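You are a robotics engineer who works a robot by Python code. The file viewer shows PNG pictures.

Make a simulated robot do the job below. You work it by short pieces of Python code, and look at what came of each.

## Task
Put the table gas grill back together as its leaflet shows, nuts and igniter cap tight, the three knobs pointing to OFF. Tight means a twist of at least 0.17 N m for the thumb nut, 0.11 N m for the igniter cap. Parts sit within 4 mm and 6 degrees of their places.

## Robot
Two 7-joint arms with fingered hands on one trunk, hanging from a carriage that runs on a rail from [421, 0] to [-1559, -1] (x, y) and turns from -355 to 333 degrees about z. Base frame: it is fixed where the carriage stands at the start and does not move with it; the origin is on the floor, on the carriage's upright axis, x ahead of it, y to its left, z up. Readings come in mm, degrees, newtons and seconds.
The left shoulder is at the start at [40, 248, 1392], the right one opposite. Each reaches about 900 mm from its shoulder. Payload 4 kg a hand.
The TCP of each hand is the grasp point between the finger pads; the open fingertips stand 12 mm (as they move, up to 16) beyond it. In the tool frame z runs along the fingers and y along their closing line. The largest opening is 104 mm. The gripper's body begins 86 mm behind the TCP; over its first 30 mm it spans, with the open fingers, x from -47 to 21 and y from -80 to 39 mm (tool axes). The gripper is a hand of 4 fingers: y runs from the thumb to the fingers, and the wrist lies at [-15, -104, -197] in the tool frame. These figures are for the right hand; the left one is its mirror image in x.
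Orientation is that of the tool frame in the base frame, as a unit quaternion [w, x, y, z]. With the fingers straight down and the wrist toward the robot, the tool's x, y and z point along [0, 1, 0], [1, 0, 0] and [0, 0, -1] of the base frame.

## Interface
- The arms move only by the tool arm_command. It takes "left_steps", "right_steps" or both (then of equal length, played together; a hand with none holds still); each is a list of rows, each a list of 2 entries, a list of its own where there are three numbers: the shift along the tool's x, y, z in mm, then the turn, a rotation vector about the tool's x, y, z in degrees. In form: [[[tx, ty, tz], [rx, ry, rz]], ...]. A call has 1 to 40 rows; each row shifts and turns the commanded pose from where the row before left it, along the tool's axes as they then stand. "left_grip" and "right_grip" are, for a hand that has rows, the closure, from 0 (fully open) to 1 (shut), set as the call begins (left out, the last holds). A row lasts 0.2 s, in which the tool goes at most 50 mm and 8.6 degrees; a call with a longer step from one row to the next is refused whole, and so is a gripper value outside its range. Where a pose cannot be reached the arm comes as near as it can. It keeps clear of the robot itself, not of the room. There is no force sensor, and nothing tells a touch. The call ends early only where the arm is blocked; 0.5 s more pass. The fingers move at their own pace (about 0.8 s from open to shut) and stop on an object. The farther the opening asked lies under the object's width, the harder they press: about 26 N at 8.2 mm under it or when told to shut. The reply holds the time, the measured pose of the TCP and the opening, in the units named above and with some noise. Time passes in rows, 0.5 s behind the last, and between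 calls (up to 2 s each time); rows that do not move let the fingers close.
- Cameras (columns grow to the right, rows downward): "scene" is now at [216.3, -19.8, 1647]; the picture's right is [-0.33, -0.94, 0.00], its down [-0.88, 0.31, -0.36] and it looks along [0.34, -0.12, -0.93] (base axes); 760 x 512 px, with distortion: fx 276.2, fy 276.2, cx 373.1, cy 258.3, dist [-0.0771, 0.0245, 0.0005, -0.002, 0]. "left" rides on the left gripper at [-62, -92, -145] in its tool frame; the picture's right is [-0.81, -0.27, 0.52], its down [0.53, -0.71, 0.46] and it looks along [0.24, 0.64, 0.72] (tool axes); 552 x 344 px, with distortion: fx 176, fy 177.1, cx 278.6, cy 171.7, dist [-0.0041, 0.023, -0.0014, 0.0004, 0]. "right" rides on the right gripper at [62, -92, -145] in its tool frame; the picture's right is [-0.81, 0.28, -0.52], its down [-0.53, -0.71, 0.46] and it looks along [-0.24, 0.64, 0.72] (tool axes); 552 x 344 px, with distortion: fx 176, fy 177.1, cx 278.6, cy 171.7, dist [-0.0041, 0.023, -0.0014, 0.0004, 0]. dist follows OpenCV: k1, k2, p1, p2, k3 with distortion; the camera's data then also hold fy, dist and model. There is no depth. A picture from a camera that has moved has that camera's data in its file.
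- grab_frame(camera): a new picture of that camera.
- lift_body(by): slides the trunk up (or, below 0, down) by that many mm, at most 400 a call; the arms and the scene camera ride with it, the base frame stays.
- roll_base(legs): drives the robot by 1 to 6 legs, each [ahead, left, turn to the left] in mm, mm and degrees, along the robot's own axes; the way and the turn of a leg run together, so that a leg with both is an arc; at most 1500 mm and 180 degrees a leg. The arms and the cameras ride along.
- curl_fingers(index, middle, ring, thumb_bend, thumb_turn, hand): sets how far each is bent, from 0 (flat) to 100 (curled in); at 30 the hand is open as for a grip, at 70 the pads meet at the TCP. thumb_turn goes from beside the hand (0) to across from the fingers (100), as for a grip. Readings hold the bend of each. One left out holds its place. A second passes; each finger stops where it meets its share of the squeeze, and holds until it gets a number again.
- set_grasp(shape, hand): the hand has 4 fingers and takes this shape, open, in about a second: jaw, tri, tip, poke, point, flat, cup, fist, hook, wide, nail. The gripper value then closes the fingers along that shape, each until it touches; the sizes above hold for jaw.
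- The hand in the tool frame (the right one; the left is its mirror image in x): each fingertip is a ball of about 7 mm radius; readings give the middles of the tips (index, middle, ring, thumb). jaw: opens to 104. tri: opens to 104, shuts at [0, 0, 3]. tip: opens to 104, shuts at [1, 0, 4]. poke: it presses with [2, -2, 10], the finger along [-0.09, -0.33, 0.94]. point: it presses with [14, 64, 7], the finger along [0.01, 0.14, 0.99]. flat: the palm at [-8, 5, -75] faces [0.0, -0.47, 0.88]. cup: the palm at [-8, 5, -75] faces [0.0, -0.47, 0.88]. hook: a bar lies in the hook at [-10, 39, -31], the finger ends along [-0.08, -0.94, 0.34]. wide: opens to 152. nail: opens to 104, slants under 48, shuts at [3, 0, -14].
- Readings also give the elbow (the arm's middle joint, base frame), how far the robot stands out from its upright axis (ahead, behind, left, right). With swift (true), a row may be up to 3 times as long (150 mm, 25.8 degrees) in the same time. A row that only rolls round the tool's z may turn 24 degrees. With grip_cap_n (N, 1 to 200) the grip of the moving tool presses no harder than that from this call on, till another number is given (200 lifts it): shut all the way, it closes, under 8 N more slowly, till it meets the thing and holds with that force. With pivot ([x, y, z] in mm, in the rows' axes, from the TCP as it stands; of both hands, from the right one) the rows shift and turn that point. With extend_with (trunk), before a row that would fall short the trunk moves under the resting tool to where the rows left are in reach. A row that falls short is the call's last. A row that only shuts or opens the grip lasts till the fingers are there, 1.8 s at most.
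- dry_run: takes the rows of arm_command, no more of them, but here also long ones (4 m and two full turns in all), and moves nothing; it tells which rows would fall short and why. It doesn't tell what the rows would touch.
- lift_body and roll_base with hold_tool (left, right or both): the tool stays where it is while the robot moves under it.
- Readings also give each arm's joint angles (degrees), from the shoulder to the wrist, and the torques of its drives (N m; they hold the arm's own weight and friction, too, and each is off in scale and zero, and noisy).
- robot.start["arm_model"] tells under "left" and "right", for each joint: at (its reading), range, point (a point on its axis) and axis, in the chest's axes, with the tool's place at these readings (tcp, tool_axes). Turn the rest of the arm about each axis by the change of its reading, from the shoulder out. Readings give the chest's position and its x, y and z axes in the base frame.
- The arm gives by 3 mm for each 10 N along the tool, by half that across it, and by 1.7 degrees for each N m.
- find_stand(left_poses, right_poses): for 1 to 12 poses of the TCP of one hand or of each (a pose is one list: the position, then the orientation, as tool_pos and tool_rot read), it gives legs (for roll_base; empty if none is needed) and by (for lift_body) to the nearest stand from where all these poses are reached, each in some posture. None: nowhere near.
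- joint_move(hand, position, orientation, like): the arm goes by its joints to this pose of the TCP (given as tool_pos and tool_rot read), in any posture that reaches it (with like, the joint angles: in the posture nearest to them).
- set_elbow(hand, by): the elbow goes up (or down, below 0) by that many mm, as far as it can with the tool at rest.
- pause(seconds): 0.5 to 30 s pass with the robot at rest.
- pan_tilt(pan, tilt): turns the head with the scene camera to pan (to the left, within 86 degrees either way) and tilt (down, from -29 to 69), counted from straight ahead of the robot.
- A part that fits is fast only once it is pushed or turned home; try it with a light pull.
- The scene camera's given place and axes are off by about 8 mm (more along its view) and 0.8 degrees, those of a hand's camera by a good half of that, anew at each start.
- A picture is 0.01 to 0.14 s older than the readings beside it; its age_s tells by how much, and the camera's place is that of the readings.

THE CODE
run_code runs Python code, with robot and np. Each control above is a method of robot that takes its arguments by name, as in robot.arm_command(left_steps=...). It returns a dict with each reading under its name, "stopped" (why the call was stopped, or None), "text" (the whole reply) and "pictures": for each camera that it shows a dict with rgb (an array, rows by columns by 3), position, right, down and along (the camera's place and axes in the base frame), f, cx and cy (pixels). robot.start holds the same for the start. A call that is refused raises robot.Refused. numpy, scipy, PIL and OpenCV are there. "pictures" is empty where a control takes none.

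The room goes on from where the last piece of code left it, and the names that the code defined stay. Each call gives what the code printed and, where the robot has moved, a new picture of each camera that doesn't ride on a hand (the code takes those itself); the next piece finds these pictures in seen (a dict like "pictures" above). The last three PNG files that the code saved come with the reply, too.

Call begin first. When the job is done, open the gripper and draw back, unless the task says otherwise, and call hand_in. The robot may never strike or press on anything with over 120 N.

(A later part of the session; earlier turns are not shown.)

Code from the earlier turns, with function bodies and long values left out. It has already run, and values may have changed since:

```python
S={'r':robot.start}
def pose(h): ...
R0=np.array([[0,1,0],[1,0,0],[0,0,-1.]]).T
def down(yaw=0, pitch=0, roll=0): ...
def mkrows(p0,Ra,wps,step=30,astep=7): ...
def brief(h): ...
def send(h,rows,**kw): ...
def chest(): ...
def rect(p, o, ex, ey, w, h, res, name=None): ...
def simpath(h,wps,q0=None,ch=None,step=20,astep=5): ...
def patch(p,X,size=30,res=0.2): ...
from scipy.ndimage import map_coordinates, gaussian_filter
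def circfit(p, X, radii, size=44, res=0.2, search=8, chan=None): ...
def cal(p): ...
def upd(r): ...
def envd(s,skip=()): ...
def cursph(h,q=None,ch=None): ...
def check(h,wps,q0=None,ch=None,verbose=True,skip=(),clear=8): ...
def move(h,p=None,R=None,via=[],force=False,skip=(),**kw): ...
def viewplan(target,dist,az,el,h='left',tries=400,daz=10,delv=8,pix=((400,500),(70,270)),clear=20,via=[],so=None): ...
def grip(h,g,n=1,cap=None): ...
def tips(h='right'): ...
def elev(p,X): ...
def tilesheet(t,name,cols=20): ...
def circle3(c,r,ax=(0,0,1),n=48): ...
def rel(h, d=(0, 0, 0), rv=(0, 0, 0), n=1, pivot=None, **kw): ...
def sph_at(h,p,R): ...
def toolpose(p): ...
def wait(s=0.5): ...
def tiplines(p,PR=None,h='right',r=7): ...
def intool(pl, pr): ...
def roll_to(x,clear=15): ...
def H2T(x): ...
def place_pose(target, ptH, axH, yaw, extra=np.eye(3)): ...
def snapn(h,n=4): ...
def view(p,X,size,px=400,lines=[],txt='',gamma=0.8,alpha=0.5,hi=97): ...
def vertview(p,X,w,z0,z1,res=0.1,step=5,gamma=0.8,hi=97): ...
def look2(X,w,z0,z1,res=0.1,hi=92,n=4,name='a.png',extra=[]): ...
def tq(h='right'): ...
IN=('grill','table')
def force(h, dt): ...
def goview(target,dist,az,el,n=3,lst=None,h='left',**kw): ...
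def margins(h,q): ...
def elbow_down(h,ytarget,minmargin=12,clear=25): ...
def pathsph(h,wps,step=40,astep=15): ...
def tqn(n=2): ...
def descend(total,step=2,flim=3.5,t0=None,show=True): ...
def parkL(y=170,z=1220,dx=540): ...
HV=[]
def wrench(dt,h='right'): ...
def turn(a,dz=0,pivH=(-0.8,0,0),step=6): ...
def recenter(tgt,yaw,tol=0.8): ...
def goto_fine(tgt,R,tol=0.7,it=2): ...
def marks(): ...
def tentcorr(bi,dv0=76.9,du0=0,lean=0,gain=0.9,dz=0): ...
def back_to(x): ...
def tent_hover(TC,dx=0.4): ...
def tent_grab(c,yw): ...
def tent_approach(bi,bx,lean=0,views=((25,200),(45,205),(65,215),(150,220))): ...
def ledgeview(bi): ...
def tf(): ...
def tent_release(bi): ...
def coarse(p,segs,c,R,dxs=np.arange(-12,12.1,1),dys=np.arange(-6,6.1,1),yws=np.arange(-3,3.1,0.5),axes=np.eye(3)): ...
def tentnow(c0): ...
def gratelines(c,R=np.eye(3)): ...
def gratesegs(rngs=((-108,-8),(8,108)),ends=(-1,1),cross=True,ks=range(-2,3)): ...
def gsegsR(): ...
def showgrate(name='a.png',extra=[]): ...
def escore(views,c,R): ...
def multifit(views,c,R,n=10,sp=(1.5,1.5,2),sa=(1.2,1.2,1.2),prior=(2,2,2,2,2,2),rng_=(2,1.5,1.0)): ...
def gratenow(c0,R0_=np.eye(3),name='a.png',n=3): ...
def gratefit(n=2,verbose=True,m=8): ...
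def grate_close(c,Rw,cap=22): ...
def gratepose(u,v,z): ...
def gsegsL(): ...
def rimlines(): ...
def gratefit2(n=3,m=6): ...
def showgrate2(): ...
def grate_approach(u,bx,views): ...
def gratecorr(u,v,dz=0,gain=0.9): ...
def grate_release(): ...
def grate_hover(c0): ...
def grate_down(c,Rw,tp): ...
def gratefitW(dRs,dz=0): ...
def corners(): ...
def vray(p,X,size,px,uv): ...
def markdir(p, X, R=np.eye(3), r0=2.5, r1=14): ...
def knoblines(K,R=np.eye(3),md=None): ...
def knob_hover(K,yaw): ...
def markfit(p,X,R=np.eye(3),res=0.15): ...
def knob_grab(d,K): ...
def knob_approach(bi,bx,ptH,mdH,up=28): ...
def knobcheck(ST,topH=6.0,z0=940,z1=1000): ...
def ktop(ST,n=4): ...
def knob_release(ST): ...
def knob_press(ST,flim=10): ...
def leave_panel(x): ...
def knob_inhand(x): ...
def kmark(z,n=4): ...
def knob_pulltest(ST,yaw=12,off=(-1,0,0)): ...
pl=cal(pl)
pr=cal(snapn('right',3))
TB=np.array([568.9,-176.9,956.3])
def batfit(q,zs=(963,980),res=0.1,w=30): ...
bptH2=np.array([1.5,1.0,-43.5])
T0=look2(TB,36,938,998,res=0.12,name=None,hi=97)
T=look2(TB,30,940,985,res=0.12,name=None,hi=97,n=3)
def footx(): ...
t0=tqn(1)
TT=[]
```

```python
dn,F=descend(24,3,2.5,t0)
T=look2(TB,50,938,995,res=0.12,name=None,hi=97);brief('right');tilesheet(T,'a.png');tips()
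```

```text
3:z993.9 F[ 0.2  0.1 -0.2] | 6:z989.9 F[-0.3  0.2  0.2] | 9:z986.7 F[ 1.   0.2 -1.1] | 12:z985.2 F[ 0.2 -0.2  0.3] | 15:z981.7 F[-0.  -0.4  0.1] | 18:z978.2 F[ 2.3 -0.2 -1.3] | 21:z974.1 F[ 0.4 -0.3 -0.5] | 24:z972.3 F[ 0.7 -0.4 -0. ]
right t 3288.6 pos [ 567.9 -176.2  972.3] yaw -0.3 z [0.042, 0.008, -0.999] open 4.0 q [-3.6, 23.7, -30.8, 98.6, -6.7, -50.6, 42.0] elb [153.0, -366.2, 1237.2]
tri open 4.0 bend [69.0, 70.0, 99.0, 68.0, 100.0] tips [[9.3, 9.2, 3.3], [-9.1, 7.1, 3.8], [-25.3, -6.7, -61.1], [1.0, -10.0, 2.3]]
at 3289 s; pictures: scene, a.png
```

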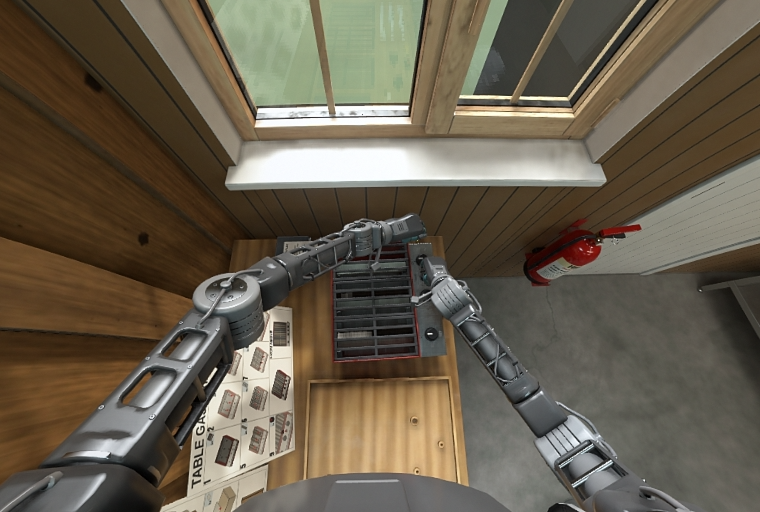

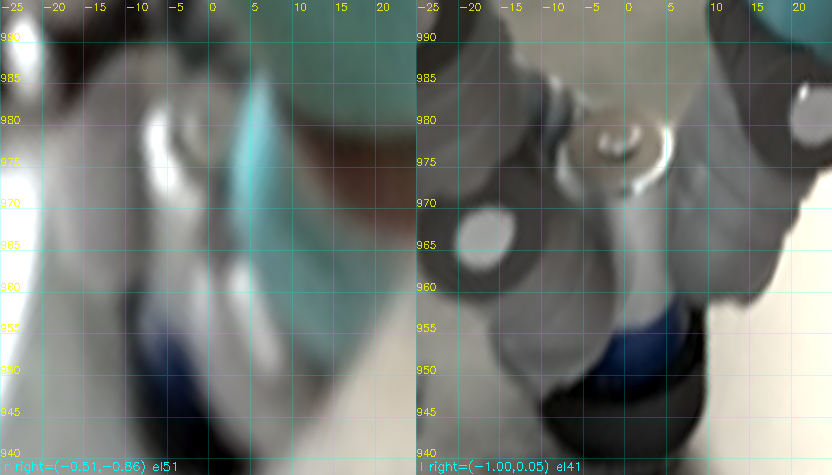

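```python
dn,F=descend(3,1.5,2.5,t0)
grip('right',1,n=3,cap=1);print(S['r']['right_opening']);grip('right',0.9,n=3);print(S['r']['right_opening']);grip('right',0.78,n=3)
rel('right',[0,0,45],n=5)
T=look2(TB,50,938,985,res=0.11,name=None,hi=97);brief('right');tilesheet(T,'a.png')
```

```text
2:z970.8 F[ 0.7 -0.2 -0.1] | 3:z968.8 F[ 1.5  0.1 -0.5]
3.6
9.2
right t 3295.3 pos [ 568.1 -176.9 1014. ] yaw -0.2 z [0.042, 0.008, -0.999] open 21.4 q [-3.8, 25.3, -29.6, 105.9, -4.1, -56.9, 40.3] elb [152.4, -372.1, 1238.4]
at 3295 s; pictures: scene, a.png
```

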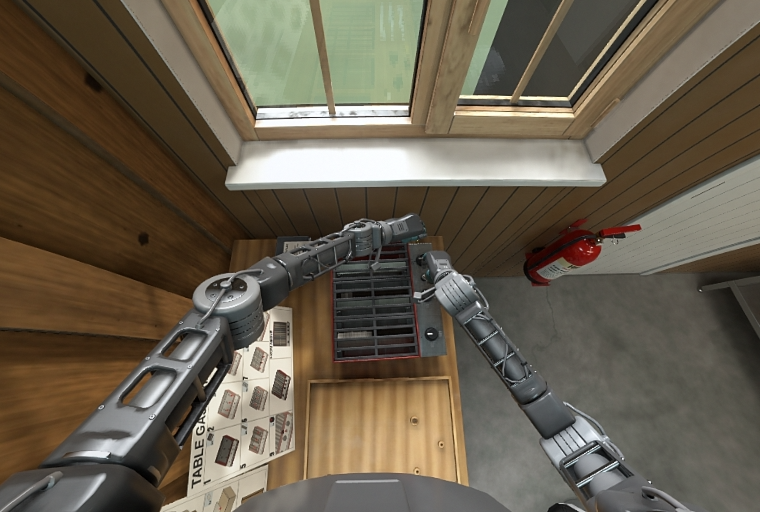

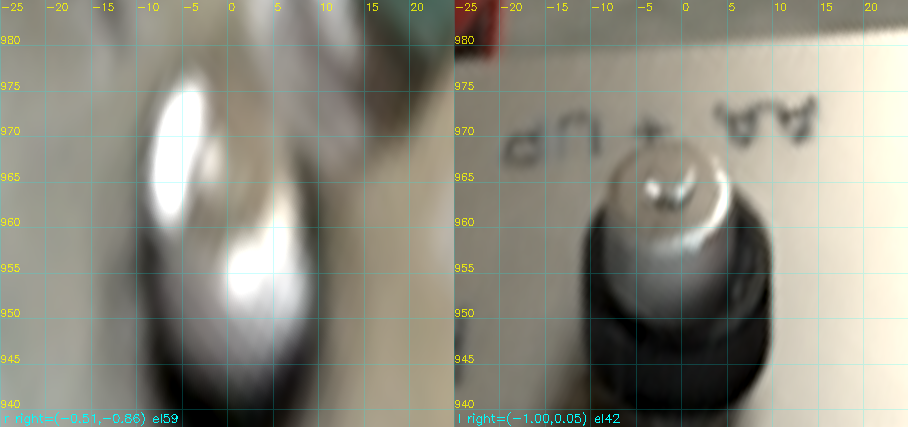

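```python
grip('right',0.97,n=4,cap=6);wait();tips();R=down(0);th=np.array(S['r']['right_fingertips'])[3]
G=np.array([569.3,-176.9,965+12.5+7])-R@np.r_[th[:2],0]
move('right',G,R,skip=IN,step=10,quiet=True);goto_fine(G,R,tol=0.8,it=2);T0=look2(TB,50,938,985,res=0.13,name=None,hi=97);rel('right',[0,0,-1]);t0=tqn(2);dn,F=descend(14,1.5,5,t0)
T1=look2(TB,50,938,985,res=0.13,name=None,hi=97);rel('right',[0,0,dn+35],n=5);T=look2(TB,50,938,985,res=0.13,name=None,hi=97);tilesheet([T0[1],T1[1],T[1]],'a.png')
```

```text
tri open 2.9 bend [69.0, 69.0, 95.0, 69.0, 100.0] tips [[7.1, 7.7, 4.1], [-8.5, 7.8, 4.3], [-25.0, -7.0, -55.1], [-0.1, -10.0, 3.4]]
2:z982.8 F[-0.3 -0.2  0.2] | 3:z981.6 F[-0.5 -0.3  0.6] | 4:z979.6 F[-0.8 -0.2  1.2] | 6:z976.7 F[ 1.3  0.2 -0.6] | 8:z976.6 F[-0.4 -0.2  2.1] | 9:z977.4 F[0.8 0.2 3.9] | 10:z977.4 F[-1.4 -0.5  7.3]
at 3308 s; pictures: scene, a.png
```

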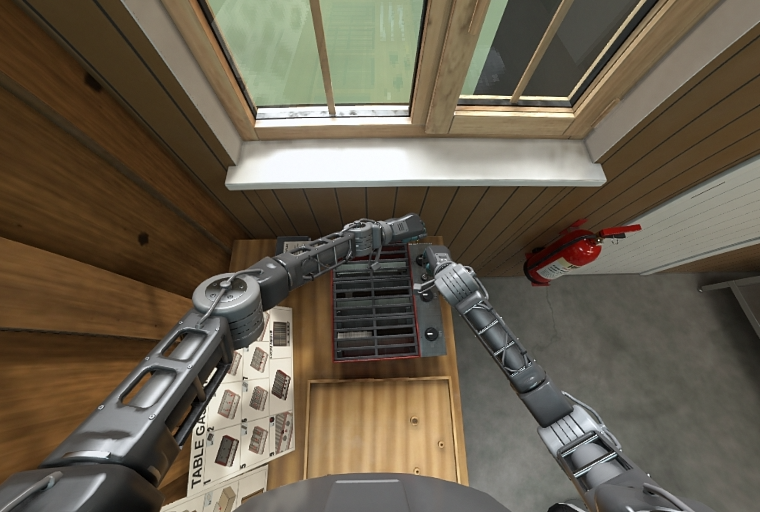

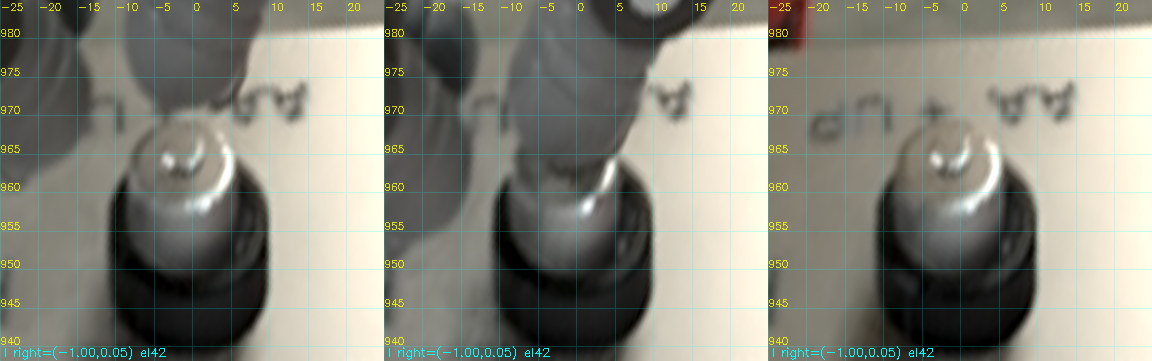

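```python
grip('right',0.55,n=2)
P,Ra=pose('left');print(P);leave_panel(-535)
C=np.array([-84.8,-221.4,889.]);R=down(10)
move('right',C+[0,0,120],R,skip=('table',),quiet=True);move('right',C+[0,0,55],R,skip=('table',),quiet=True)
so=pathsph('right',[(C+[0,0,-6],R)])
pl=goview(C+[0,0,-8],170,100,15,so=so,pix=((390,450),(120,220)),daz=15,delv=6,tries=4000);pl=cal(pl);pr=cal(snapn('right',3));print(pl['position'])
tilesheet([vertview(q,C,60,855,910,0.11,hi=97) for q in(pr,pl)],'a.png')
```

```text
[ 693.8 -157.9 1032.2]
left t 3312.2 pos [ 692.9 -156.5 1088.8] yaw -80.1 z [0.362, -0.441, -0.822] open 0.0 q [58.6, 9.1, -98.3, 58.1, 12.6, 10.6, 37.4] elb [425.4, 267.3, 1370.0]
left t 3316.1 pos [ 650.   169.9 1220. ] yaw -5.2 z [0.26, -0.023, -0.965] open 0.0 q [5.2, 16.8, -16.4, 121.6, 2.5, -71.1, 19.6] elb [209.2, 328.8, 1231.8]
chest [-533.8, -0.6, 1540.0]
no view 0
Traceback (most recent call last):
  File "code317", line 6, in <module>
    pl=goview(C+[0,0,-8],170,100,15,so=so,pix=((390,450),(120,220)),daz=15,delv=6,tries=4000);pl=cal(pl);pr=cal(snapn('right',3));print(pl['position'])
                                                                                                 ~~~^^^^
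  File "code22", line 2, in cal
    def cal(p): return corr(p,CAL[p['h']]) if p['h'] in CAL else p
                                              ~^^^^^
TypeError: 'NoneType' object is not subscriptable
at 3323 s; pictures: scene
```

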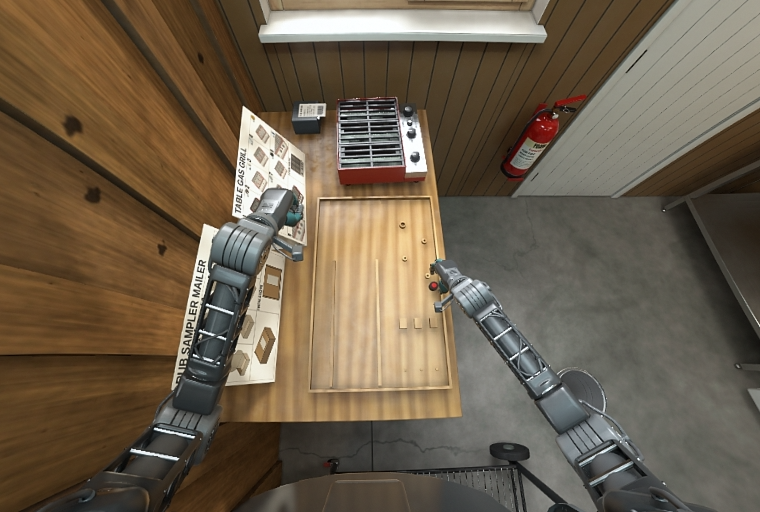

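```python
pl=goview(C+[0,0,-8],185,105,27,so=so,pix=((390,460),(110,230)),daz=20,delv=6,tries=4000);pl=cal(pl);pr=cal(snapn('right',3));print(pl['position'])
tilesheet([vertview(q,C,60,855,910,0.11,hi=97) for q in(pr,pl)],'a.png')
```

```text
STOPPED: stopped in row 1 (left hand): the arm was blocked; the commanded pose is now the measured one
[-122.1  120.  1328.2]
at 3325 s; pictures: scene, a.png
```

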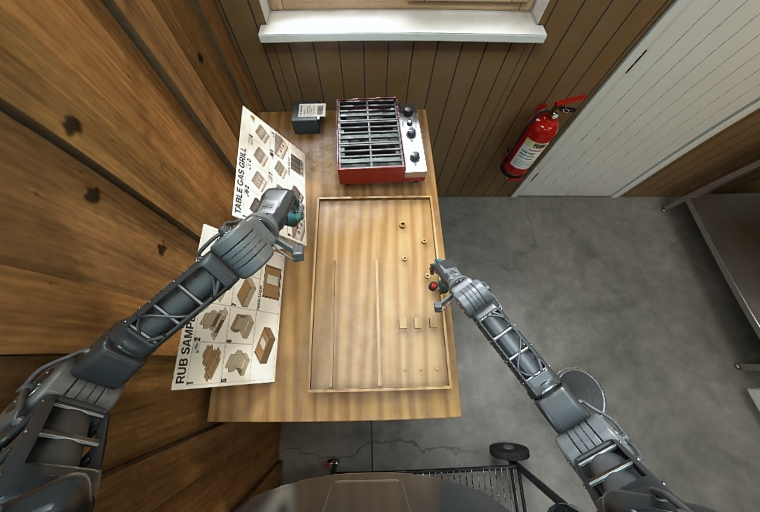

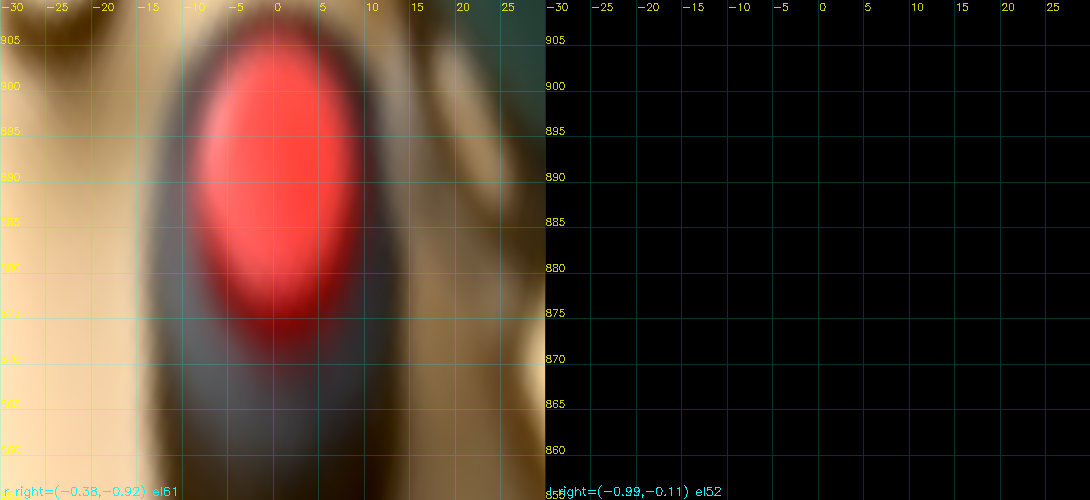

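```python
brief('left'); print(S['r']['text'][:1500]); print(envd(cursph('left')))
```

```text
left t 3325.0 pos [   4.3  168.9 1219.7] yaw -5.3 z [0.259, -0.022, -0.966] open 0.0 q [24.9, 45.8, -43.9, 121.5, 10.9, -67.6, 52.8] elb [-369.8, 463.5, 1331.3]
time: 3325.0
left_tool_pos: [4.3, 168.9, 1219.7]
left_tool_rot: [0.096, 0.732, 0.668, 0.089]
left_opening: 0.0
left_shape: fist
left_bend: [100.0, 100.0, 100.0, 86.0, 85.0]
left_fingertips: [[-4.5, -5.4, -57.6], [9.9, -7.3, -57.2], [25.1, -9.2, -62.0], [-18.6, 18.2, -18.5]]
left_joint angles: [24.9, 45.8, -43.9, 121.5, 10.9, -67.6, 52.8]
left_joint torques: [11.57, 4.91, 6.72, 5.28, -0.55, 0.49, -0.01]
left_elbow: [-369.8, 463.5, 1331.3]
right_tool_pos: [-84.3, -222.1, 940.9]
right_tool_rot: [-0.001, 0.644, 0.765, 0.003]
right_opening: 44.7
right_shape: tri
right_bend: [52.0, 52.0, 95.0, 53.0, 100.0]
right_fingertips: [[7.3, 29.7, 3.7], [-7.4, 29.9, 3.6], [-25.0, -7.0, -55.1], [0.4, -30.5, 2.5]]
right_joint angles: [-3.0, 30.1, -29.7, 93.5, 9.0, -41.5, 26.7]
right_joint torques: [8.28, 5.54, 5.54, 5.24, -0.09, 0.59, 0.05]
right_elbow: [-487.8, -398.3, 1250.5]
trunk travel left (down, up): [-662.0, 101.0]
robot x, y, heading: [-535.5, 5.6, -0.8]
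stands out: [562.0, 94.0, 545.0, 479.0]
chest position: [-534.3, -0.9, 1540.1]
chest axes: [[1.0, -0.0085, -0.0001], [0.0085, 1.0, -0.0004], [0.0001, 0.0004, 1.0]]
head pan, tilt: [0.0, 68.8]
{'table': 318.24653059422735, 'grill': 392.14923284606016, 'sill': 722.5403818584285, 'box': 663.5653907263179, 'rub': 144.14892248881083, 'sill2': 175.3433926789786, 'kettle': 663.6019041486054, 'wallL': -18.635273512061985, 'wallF': 766.6229518358942, 'leaf': 204.3387352752918}
at 3325 s; pictures: none, as the robot has not moved
```

```python
upd(robot.set_elbow(hand='left',by=-100));brief('left');print(S['r']['stopped'],S['r']['stands out'],S['r']['left_joint torques'])
```

```text
left t 3326.3 pos [   4.1  168.5 1219.7] yaw -5.3 z [0.258, -0.025, -0.966] open 0.0 q [5.5, 17.3, -17.1, 121.4, 2.7, -71.1, 20.4] elb [-434.3, 335.7, 1231.5]
None [562.0, 94.0, 404.0, 479.0] [9.8, 2.51, 2.65, 6.87, -0.28, 0.7, -0.04]
at 3326 s; pictures: scene
```

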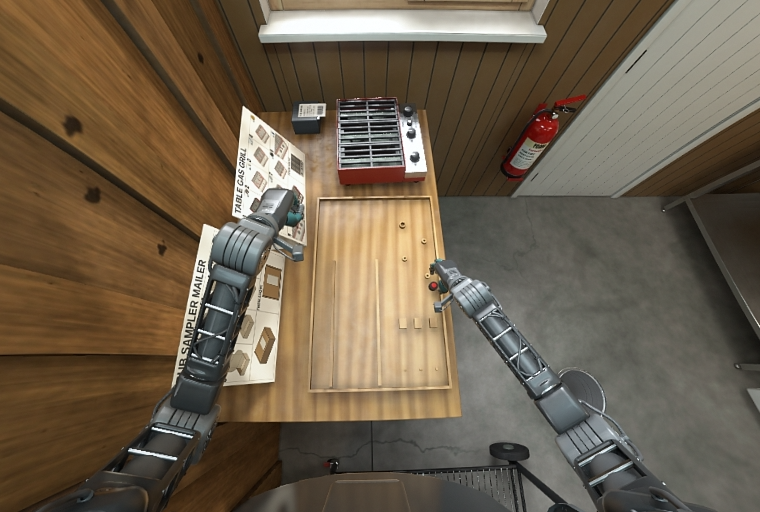

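```python
def redfit(q,X,size=40,res=0.2):
    im=patch(q,X,size,res).astype(float);r=gaussian_filter(im[...,0]-np.maximum(im[...,1],im[...,2]),1.5);v=gaussian_filter(im[...,0],1.5);m=(r>0.35*r.max())&(v>0.72*np.median(v[r>0.6*r.max()]));yy,xx=np.where(m);c=size/2/res
    return np.array(X)+[-(yy.mean()-c)*res,-(xx.mean()-c)*res,0],np.sqrt(m.sum()/np.pi)*res
def caplines(Cb,a=np.array([0,0,1.]),h=20,hb=24,r=14): return [circle3(Cb,r,a),circle3(Cb+a*h,r,a),circle3(Cb+a*hb,9,a)]
V=[cal(snapn('right',3))]
move('right',[-84.5,-222,935],down(55),skip=('table',),quiet=True);wait();V.append(cal(snapn('right',3)))
R=down(10);move('right',[-84.5,-222,912],R,skip=('table',),step=15,quiet=True);wait();V.append(cal(snapn('right',3)))
for z in(889,891.5,894):
    print(z,[redfit(q,np.array([-84.8,-221.4,z])) for q in V])
Cb=np.array([-84.8,-221.8,867.5]);tilesheet([view(q,Cb+[0,0,14],70,420,caplines(Cb)+tiplines(q,toolpose(q)),hi=99) for q in V],'a.png')
```

```text
889 [(array([ -83. , -222.2,  889. ]), np.float64(8.00035948653788)), (array([ -83.5, -220.3,  889. ]), np.float64(8.163415815174332)), (array([ -83.4, -221.6,  889. ]), np.float64(8.139986849376225))]
891.5 [(array([ -84.3, -221.6,  891.5]), np.float64(7.901071755044693)), (array([ -84.9, -220.8,  891.5]), np.float64(8.051125711505637)), (array([ -85. , -221. ,  891.5]), np.float64(8.018640596081466))]
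894 [(array([ -85.7, -221.1,  894. ]), np.float64(7.806231139994825)), (array([ -86.3, -221.4,  894. ]), np.float64(7.950870606172687)), (array([ -86.5, -220.4,  894. ]), np.float64(7.897042034909544))]
at 3332 s; pictures: scene, a.png
```

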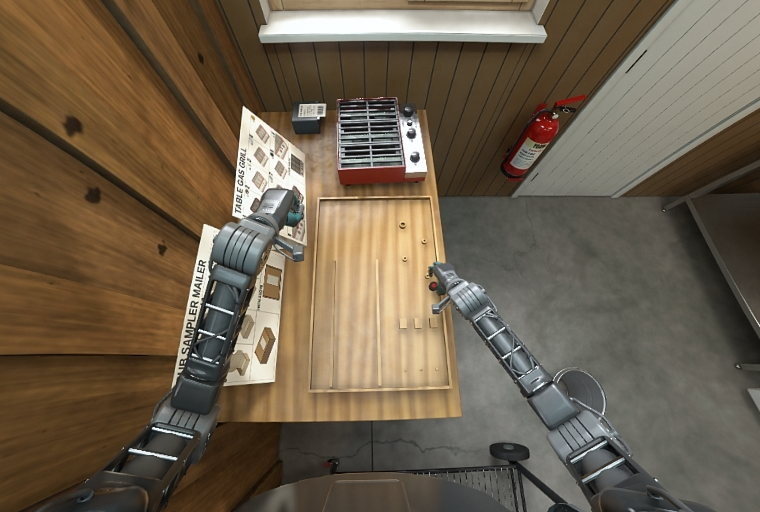

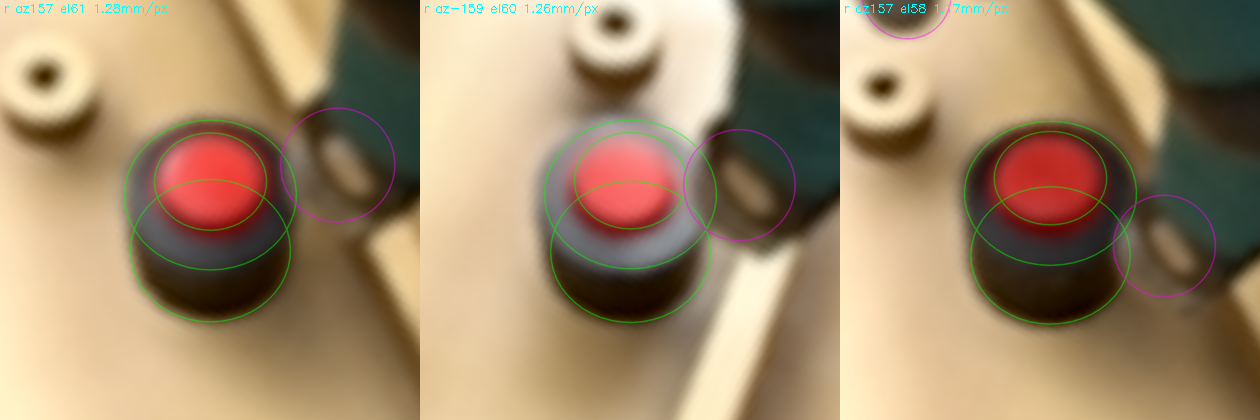

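```python
for z in(872,875,878,881):
    print(z,[circfit(q,np.array([-48,-205.,z]),[(3,1),(8,0)],search=6,size=36) for q in V])
tilesheet([view(q,np.array([-48,-205,872.]),44,400,[circle3(np.array([-48,-205,867.5]),8,np.array([0,0,1.])),circle3(np.array([-48,-205,876]),8,np.array([0,0,1.]))],hi=99) for q in V],'a.png')
```

```text
872 [(array([ -42.6, -206.7,  872. ]), np.float64(4.463300934528986)), (array([ -43.8, -202.9,  872. ]), np.float64(4.4837221814719035)), (array([ -43. , -205.8,  872. ]), np.float64(4.376598977092696))]
875 [(array([ -44.6, -206.2,  875. ]), np.float64(4.526777768202257)), (array([ -45.5, -203.7,  875. ]), np.float64(4.511760269299335)), (array([ -45.2, -205.2,  875. ]), np.float64(4.404322294869772))]
878 [(array([ -46.7, -205.9,  878. ]), np.float64(4.583509257649009)), (array([ -47.5, -204.5,  878. ]), np.float64(4.550449672667674)), (array([ -47. , -204.7,  878. ]), np.float64(4.418113434222697))]
881 [(array([ -48.7, -205.4,  881. ]), np.float64(4.63726118902464)), (array([ -49.5, -205.3,  881. ]), np.float64(4.584653193678428)), (array([ -49.2, -204.2,  881. ]), np.float64(4.4650425904284345))]
at 3332 s; pictures: a.png
```

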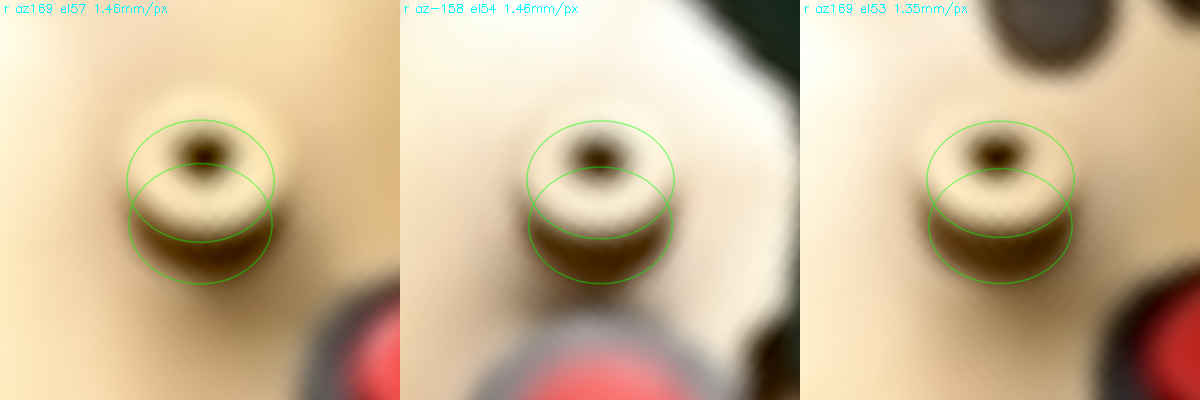

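```python
Cb=np.array([-84.8,-221.2,867.5]);grip('right',0.69,n=3);tips();R=down(19);G=Cb+[0,0,18]-R@H2T([-0.6,0,0])
move('right',G+[0,0,24],R,skip=('table',),step=10,quiet=True);goto_fine(G+[0,0,24],R,tol=0.7,it=2);wait()
pr=cal(snapn('right',3));P,Rm=toolpose(pr);X,r=redfit(pr,Cb+[0,0,24]);d=X-[0,0,6]-R@H2T([-0.6,0,0])-P;print(X,d);tips()
rel('right',[d[0],d[1],d[2]+13],n=3);rel('right',[0,0,-1]);t0=tqn(2);dn,F=descend(12,3,3,t0);wait()
pr=cal(snapn('right',3));P,Rm=toolpose(pr);X,r=redfit(pr,Cb+[0,0,24]);print('button in H',R0@Rm.T@(X-P))
tilesheet([view(pr,Cb+[0,0,14],80,480,caplines(Cb)+tiplines(pr,(P,Rm)),hi=99)],'a.png')
```

```text
tri open 32.6 bend [57.0, 58.0, 95.0, 57.0, 100.0] tips [[7.5, 22.9, 3.7], [-8.3, 23.5, 3.4], [-25.0, -7.0, -55.1], [-0.1, -23.3, 3.3]]
[ -84.6 -221.2  891.5] [  0.5  -0.7 -24.2]
tri open 32.7 bend [57.0, 58.0, 95.0, 57.0, 100.0] tips [[7.5, 22.9, 3.7], [-8.3, 23.5, 3.4], [-25.0, -7.0, -55.1], [0.0, -24.0, 2.9]]
3:z893.3 F[-1.  -0.5  1.2] | 6:z891.8 F[-1.  -0.7  1.8] | 9:z887.6 F[-0.4 -0.5  1.3] | 12:z885.2 F[-1.5 -1.1  2.6]
button in H [0.1 0.1 5.3]
at 3341 s; pictures: scene, a.png
```

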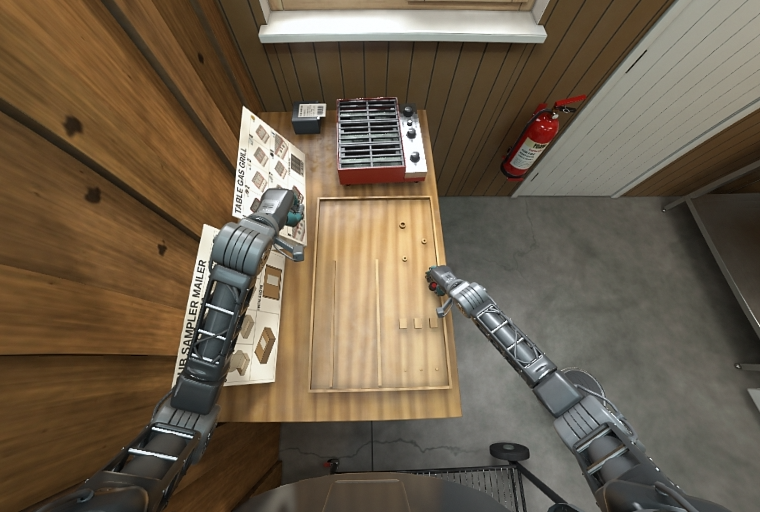

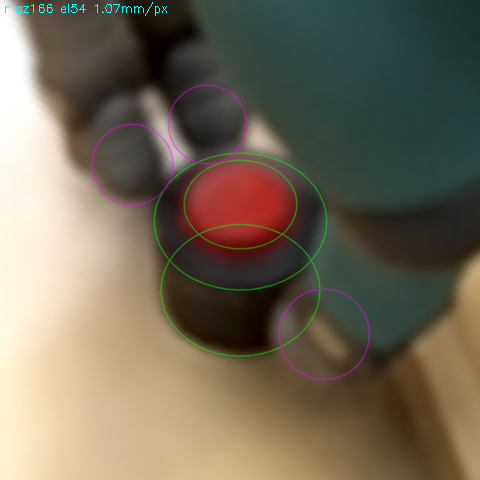

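```python
grip('right',1,cap=5);grip('right',1,cap=8);tips();assert 15<S['r']['right_opening']<30
rel('right',[0,0,24],n=3);P,R=pose('right');move('right',P+[0,20,70],R,skip=('table',),quiet=True);tips();wait()
pr=cal(snapn('right',3));P,Rm=toolpose(pr);qr=intool(pr,pr);X,r=redfit(qr,np.array([0,0,5.8]));print(X,r)
tilesheet([view(qr,np.array([0,0,-4.]),70,480,caplines(X-[0,0,24]),hi=99)],'a.png')
Pm=np.array([-90,-200,1080.]);move('right',Pm,down(0),skip=('table',),quiet=True)
so=np.vstack([sph_at('right',Pm,down(y)) for y in(30,0,-25)]);v=viewplan(Pm+[0,0,-5],180,100,-3,pix=((420,470),(100,240)),daz=15,delv=8,clear=15,tries=3000,so=so)
rows=mkrows(*pose('left'),[v],25,6);o=simpath('left',[v]);print(len(rows),np.round(o[-1][0]),o[-1][1]);print(robot.dry_run(left_steps=rows)['text'][:900])
```

```text
tri open 21.6 bend [62.0, 63.0, 100.0, 61.0, 100.0] tips [[9.3, 18.1, 3.4], [-9.5, 17.0, 3.3], [-24.6, -6.3, -62.8], [0.4, -19.9, 3.1]]
tri open 21.3 bend [62.0, 63.0, 100.0, 61.0, 100.0] tips [[9.3, 18.1, 3.4], [-9.1, 16.2, 4.0], [-25.5, -5.6, -65.3], [0.3, -18.9, 3.2]]
[ 1.5 -0.1  5.8] 8.024989481158498
14 [ 33.   9. -71.  51.  31.  24.  23.] [-304.6  269.6 1273.8]
every row is in reach
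left fingertips at the last pose, as now bent (base frame): [[15.0, -75.0, 1075.0], [25.0, -65.0, 1069.0], [32.0, -51.0, 1067.0], [33.0, -118.0, 1071.0]]
at 3346 s; pictures: scene, a.png
```

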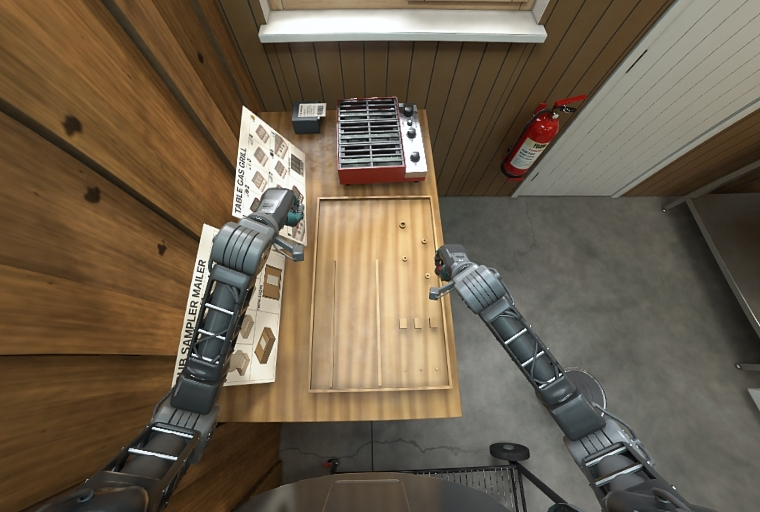

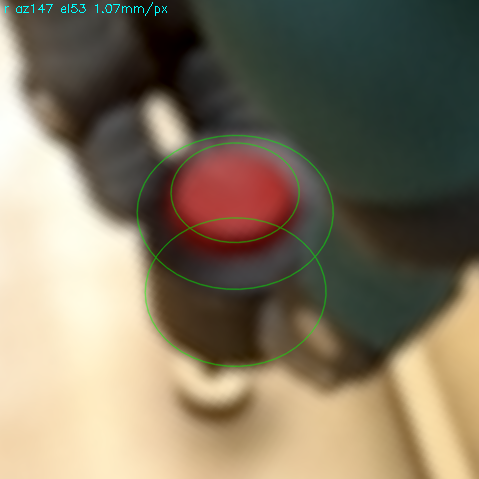

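```python
def lmove(v,chunk=4):
    assert check('left',[v],verbose=False);rows=mkrows(*pose('left'),[v],25,6)
    for i in range(0,len(rows),chunk):
        r=send('left',rows[i:i+chunk]);assert not r.get('stopped') and r['left_elbow'][1]<410,r['left_elbow']
lmove(v);brief('left');T=[];HV.clear()
for y in(30,-25):
    move('right',Pm,down(y),quiet=True);wait();pr=cal(snapn('right',1));pl=cal(snapn('left',4));HV.append(intool(pl,pr));T.append(vertview(HV[-1],[0,0,0],48,-26,14,0.1,hi=98))
tilesheet(T,'a.png');tips()
```

```text
left t 3351.3 pos [  41.6 -113.2 1041. ] yaw -31.2 z [0.37, -0.675, -0.639] open 0.0 q [33.1, 8.6, -69.7, 50.7, 29.3, 23.9, 24.1] elb [-302.2, 267.6, 1274.8]
tri open 21.5 bend [62.0, 63.0, 100.0, 61.0, 100.0] tips [[9.1, 16.8, 4.2], [-9.1, 16.2, 4.0], [-25.5, -5.6, -65.3], [-1.3, -19.6, 2.7]]
at 3356 s; pictures: scene, a.png
```

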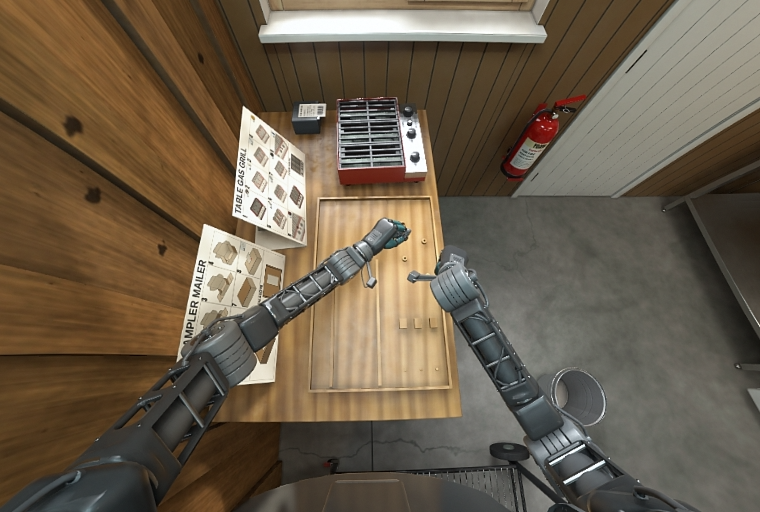

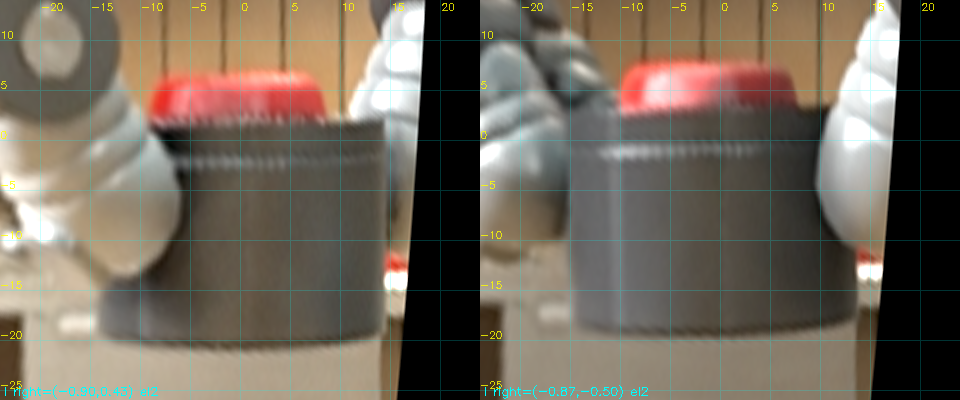

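```python
cptH=np.array([0.2,0.65,-19.0]);caxH=np.array([0.02,0.015,1.])
c=chest()[0];move('right',[c[0]+450,-200,1090],down(0),quiet=True);elbow_down('right',440);parkL();roll_to(108);tips()
pC,RC=place_pose(TB,cptH,caxH,28);print(pC)
move('right',pC+[0,-5,90],RC,skip=('grill',),quiet=True)
for y in(28,0,-20):
    o=simpath('right',[(pC,RC),(pC-[0,0,8],down(y))]);print(y,np.round(o[-1][0]),margins('right',o[-1][0]).min(),o[-1][1])
so=np.vstack([sph_at('right',pC+[0,0,dz],down(y)) for y in(30,5,-22) for dz in(-10,30)]+[cursph('right')])
v=viewplan(TB+[0,0,8],190,85,39,pix=((390,450),(120,220)),daz=8,delv=2,clear=15,tries=4000,so=so);print(v is not None)
o=simpath('left',[v]);print(np.round(o[-1][0]),o[-1][1]);lmove(v);brief('left')
move('right',pC+[0,0,22],RC,skip=IN,step=15,quiet=True);print(goto_fine(pC+[0,0,22],RC,tol=0.6,it=2))
T=look2(TB,56,938,1012,res=0.13,name=None,hi=97);P,Rm=toolpose(S['pr']);print('cap bottom',P+Rm@H2T(cptH),redfit(S['pr'],P+[0,0,7]));tilesheet(T,'a.png')
```

```text
left t 3358.2 pos [  40.5 -113.  1089.9] yaw -31.3 z [0.371, -0.673, -0.64] open 0.0 q [31.3, 13.8, -64.8, 65.1, 30.3, 14.1, 20.9] elb [-314.0, 299.5, 1273.6]
left t 3361.7 pos [   4.9  169.7 1220.4] yaw -5.2 z [0.257, -0.023, -0.966] open 0.0 q [4.1, 12.2, -14.0, 121.4, 1.1, -71.4, 15.1] elb [-439.8, 309.7, 1223.0]
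chest [107.8, -0.0, 1539.9]
tri open 21.9 bend [62.0, 63.0, 100.0, 61.0, 100.0] tips [[9.1, 16.8, 4.2], [-9.1, 16.2, 4.0], [-25.5, -5.6, -65.3], [0.5, -19.1, 2.8]]
[ 568.8 -178.   975.3]
28 [  5.  34. -37.  94.  25. -41.   8.] 49.514160775918356 [ 192.8 -414.1 1263. ]
0 [ -4.  19. -26.  97.  -5. -52.  34.] 42.090852954853645 [ 150.7 -341.7 1227.6]
-20 [ -6.   8. -22.  95. -22. -60.  50.] 31.352183496567214 [ 140.7 -284.1 1216. ]
True
[  38.   -5.  -53.   35.  108.  -32. -108.] [ 362.6  192.6 1299.7]
left t 3372.2 pos [ 682.5 -150.1 1007.5] yaw -82.0 z [0.297, -0.394, -0.87] open 0.0 q [37.7, -5.8, -50.3, 34.6, 105.9, -32.2, -107.4] elb [359.5, 188.8, 1298.3]
[ 0.1 -0.5 -0. ]
cap bottom [ 568.7 -176.5  978. ] (array([ 568.3, -176.6, 1004. ]), np.float64(8.024989481158498))
at 3376 s; pictures: scene, a.png
```

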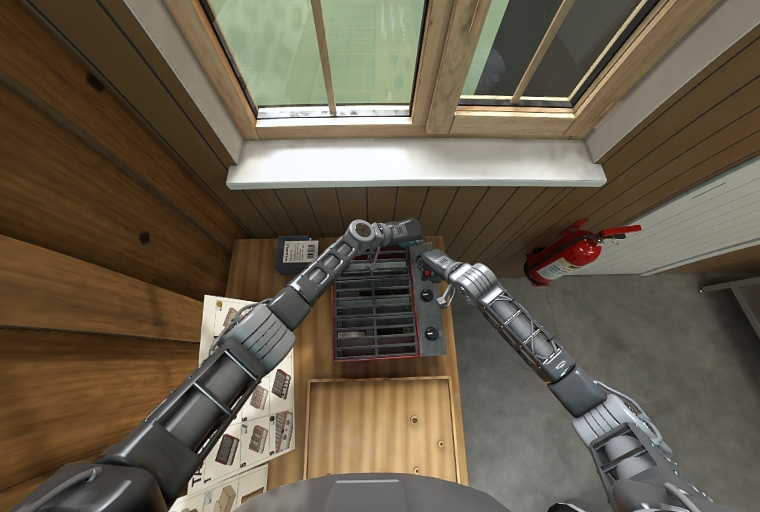

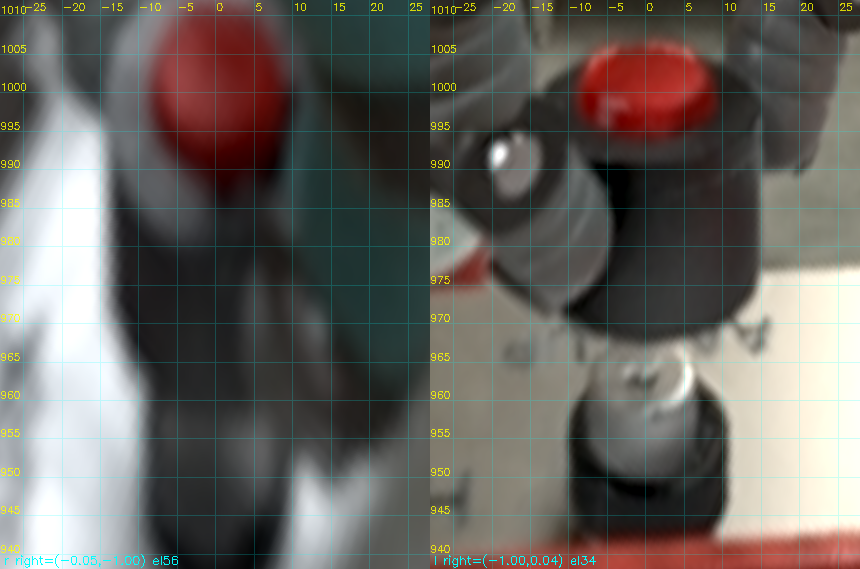

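```python
REF={k:np.array(v_) for k,v_ in snapn('left',12).items() if k in('position','right','down','along')}
def capz(z0,n=3,w=60):
    p=snapn('left',n)
    for k in REF: p[k]=REF[k]
    q=cal(p);n_=TB-q['position'];n_[2]=0;n_/=np.linalg.norm(n_);e1=np.cross(n_,[0,0,1]);z1=z0+18;res=0.1
    im=rect(q,np.r_[TB[:2],z1]-e1*15,e1,[0,0,-1],30,40,res).astype(float);r=gaussian_filter((im[...,0]-np.maximum(im[...,1],im[...,2]))/(im.sum(2)+40),3);m=r>0.5*np.percentile(r[:300],92)
    from scipy.ndimage import label as lab_,binary_fill_holes
    L,k=lab_(m);i=max(range(1,k+1),key=lambda j:(L[:280]==j).sum());m=binary_fill_holes(L==i);yy,xx=np.where(m);xc=(np.percentile(xx,1)+np.percentile(xx,99))/2;col=m[:,int(xc)-20:int(xc)+20].mean(1);ys=np.where(col>0.5)[0]
    top=z1-ys[0]*res;el=np.radians(elev(q,np.r_[TB[:2],z0]));S['capview']=vertview(q,TB,w,938,995,0.2,hi=97)
    return top-8.3*np.tan(el),xc*res-15
print(capz(1003));rel('right',[0,0,-10],n=3);print(capz(993),pose('right')[0]);rel('right',[0,0,-1]);t0=tqn(2);TT=[]
for i in range(10):
    rel('right',[0,0,-2]);w=wrench(tq()-t0);P=pose('right')[0];print(P,w,S['r']['right_opening'],np.round(capz(P[2]+7,2),2));TT.append(S['capview'])
    if w[2]>2.2 or np.linalg.norm(w[:2])>5: break
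tips();tilesheet(TT[-4:],'a.png',4)
```

```text
(np.float64(1002.0894036803325), np.float64(0.05000000000000071))
(np.float64(991.0243575272151), np.float64(0.10000000000000142)) [ 569.4 -176.6  985.4]
[ 568.7 -177.3  983.2] [ 0.1 -0.2  0.2  0.   0.1  0. ] 19.5 [988.2  -0. ]
[ 569.3 -177.1  981.1] [-0.7 -0.3  1.1 -0.1  0.  -0.1] 19.5 [986.   -0.1]
[ 568.9 -177.   980. ] [-0.4 -0.3  1.  -0.   0.1 -0.1] 19.5 [984.   0.]
[ 568.1 -176.8  977.8] [-0.7 -0.7  0.6  0.  -0.  -0.1] 19.5 [981.8   0.1]
[ 569.4 -177.2  976. ] [-0.1 -0.2  0.6 -0.1  0.  -0.1] 19.5 [980.9  -0.1]
[ 568.8 -175.9  973.7] [-0.8 -0.2  2.9 -0.  -0.  -0.1] 19.5 [979.2   0.1]
tri open 19.5 bend [61.0, 62.0, 100.0, 62.0, 100.0] tips [[8.8, 17.4, 3.7], [-7.8, 17.7, 3.9], [-25.5, -5.6, -65.3], [-0.4, -18.7, 3.0]]
at 3381 s; pictures: scene, a.png
```

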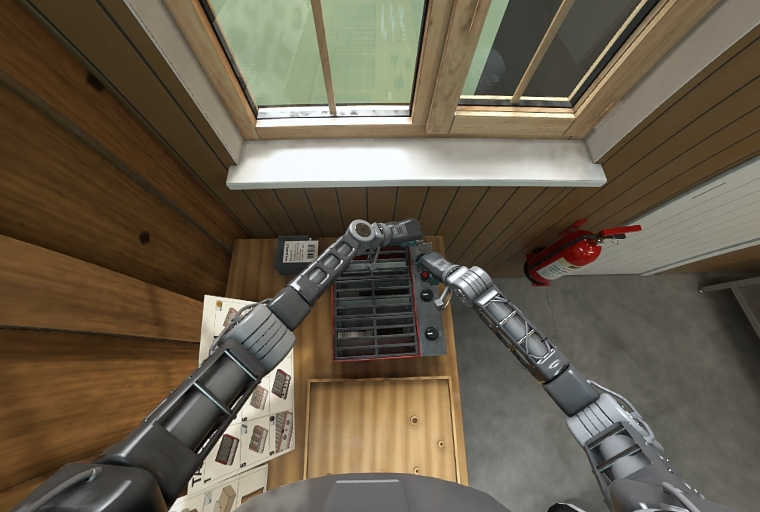

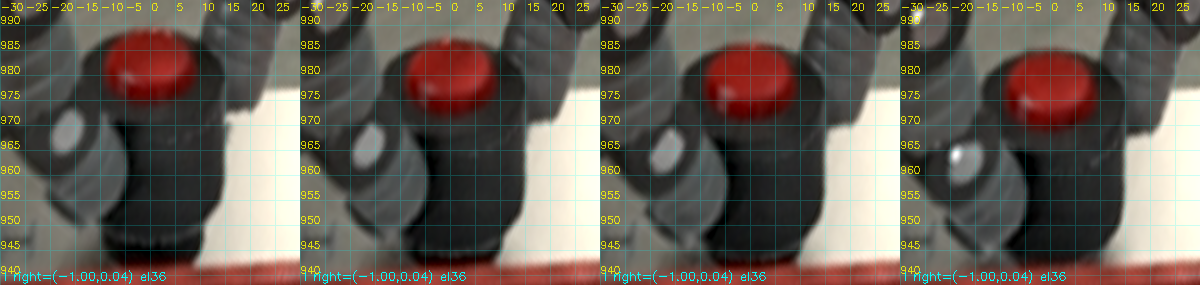

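```python
P,Rm=toolpose(cal(snapn('right',2)));pv=R0@Rm.T@(np.r_[TB[:2],P[2]]-P);print('axis in H',pv)
for i in range(3):
    rel('right',[0,0,-0.4],rv=[0,0,-16],n=3,pivot=H2T([0.4,0.6,0]));w=wrench(tq()-t0);print(pose('right')[0],w,S['r']['right_opening'],np.round(capz(980,2),2));TT.append(S['capview'])
tips();brief('right');T=look2(TB,56,938,995,res=0.13,name=None,hi=97);tilesheet(TT[-3:],'a.png',3);tilesheet(T,'b.png')
```

```text
axis in H [ 0.1 -0.7  0. ]
[ 568.5 -177.3  974.3] [ 4.3 -2.5 -1.9  0.6  0.6  0.4] 19.9 [978.6  -0.2]
[ 568.6 -178.   973.3] [ 4.8 -9.3 -1.2  1.6  0.7  0.8] 20.0 [978.4  -0.5]
[ 568.4 -176.1  971.7] [  3.1 -11.8  -3.2   2.1   0.6   1.2] 20.0 [977.4  -0.3]
tri open 20.0 bend [62.0, 63.0, 100.0, 62.0, 100.0] tips [[8.4, 17.6, 4.1], [-9.3, 17.4, 3.3], [-25.5, -5.6, -65.3], [-1.3, -19.0, 2.9]]
right t 3383.8 pos [ 568.4 -176.1  971.7] yaw -19.9 z [0.02, 0.014, -1.0] open 20.0 q [-5.0, 12.8, -25.8, 96.6, -20.3, -61.2, 55.3] elb [146.4, -308.3, 1220.4]
at 3384 s; pictures: scene, a.png, b.png
```

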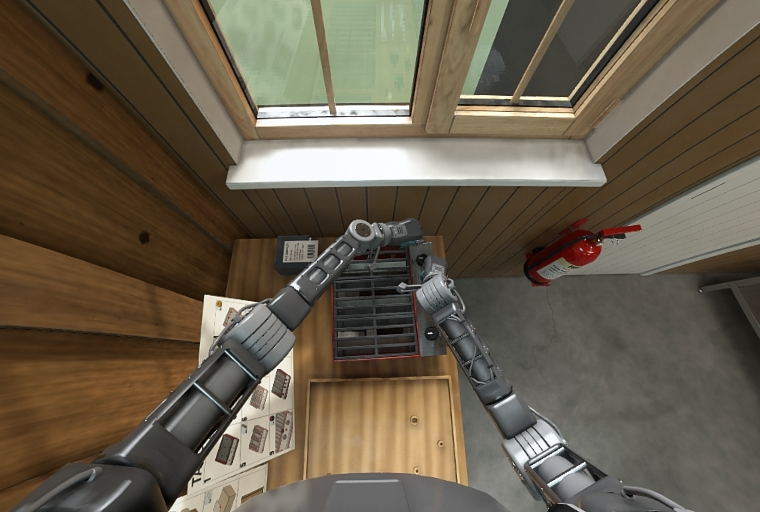

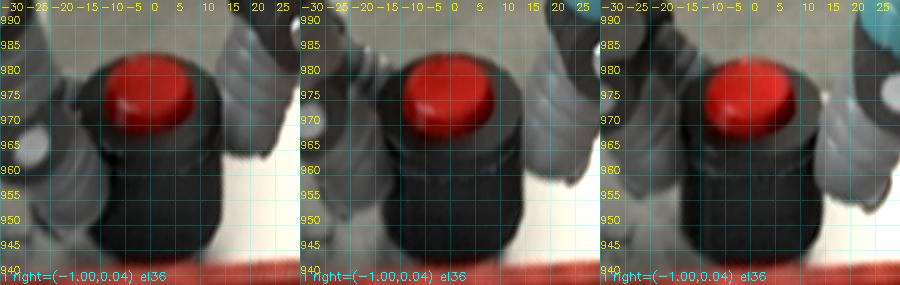

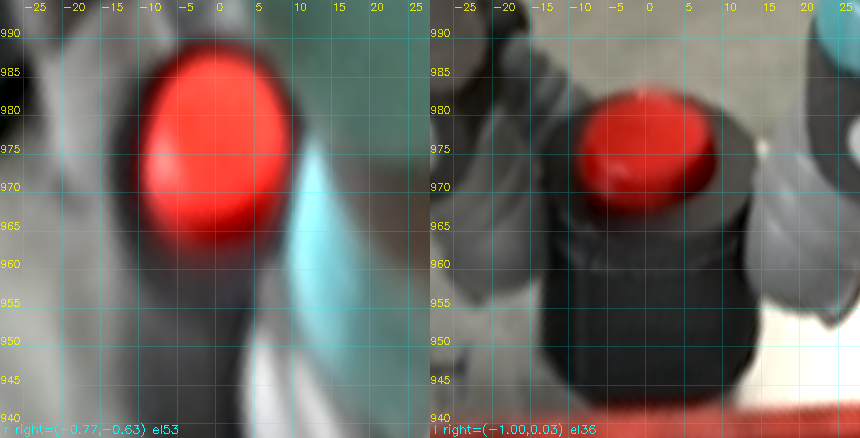

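```python
def capstroke(ang=48,cap=9,gopen=0.68,nt=3,closed=False):
    if not closed:
        grip('right',1,cap=cap);y0=pose('right')[1];turn(-ang,-0.4,pivH=(-0.3,0,0),step=7)
    tc=tqn(nt);tp=np.array(S['r']['right_fingertips'])[[0,1,3],:2];op=S['r']['right_opening']
    grip('right',gopen,n=2);to=tqn(nt);W=wrench(tc-to)
    turn(ang,0,pivH=(-0.3,0,0),step=8.4)
    z,x=capz(S.get('cz',978),4);S['cz']=z
    print('F',W[:3],'Mz %.2f'%W[5],'dq7 %.2f'%(tc-to)[6],'tipx',tp[:,0],'open',op,'cap z %.2f x %.2f'%(z,x),'tcp',pose('right')[0]);return W,z
def capstrokes(nmax,yaw0=28,ang=48,cap=9,mlim=0.15,dz=-6.5,zmin=967.5):
    T=[]
    for i in range(nmax):
        if S['r']['right_elbow'][2]>1305: elbow_down('right',400)
        recenter(np.r_[TB[:2],max(S['cz']+dz,zmin)]+down(yaw0)@H2T([0.3,0,0]),yaw0)
        W,z=capstroke(ang,cap);T.append(S['capview'])
        if W[5]>mlim: break
    tilesheet(T,'a.png',4)
S['cz']=977.5;capstroke(closed=True);v0=S['capview'];capstrokes(2)
```

```text
F [-2.9 -3.2 -0.5] Mz 0.12 dq7 0.12 tipx [ 8.4 -9.3 -1.3] open 20.0 cap z 976.95 x 0.10 tcp [ 568.4 -176.   972.4]
F [-0.   0.2  0.4] Mz 0.00 dq7 0.03 tipx [ 9.  -8.7 -0.1] open 21.5 cap z 977.07 x 0.10 tcp [ 567.5 -176.8  969.9]
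F [ 0.1 -0.8  0.3] Mz 0.03 dq7 -0.00 tipx [ 9.8 -8.8 -0.4] open 20.7 cap z 976.49 x -0.10 tcp [ 568.  -176.8  969.4]
at 3407 s; pictures: scene, a.png
```

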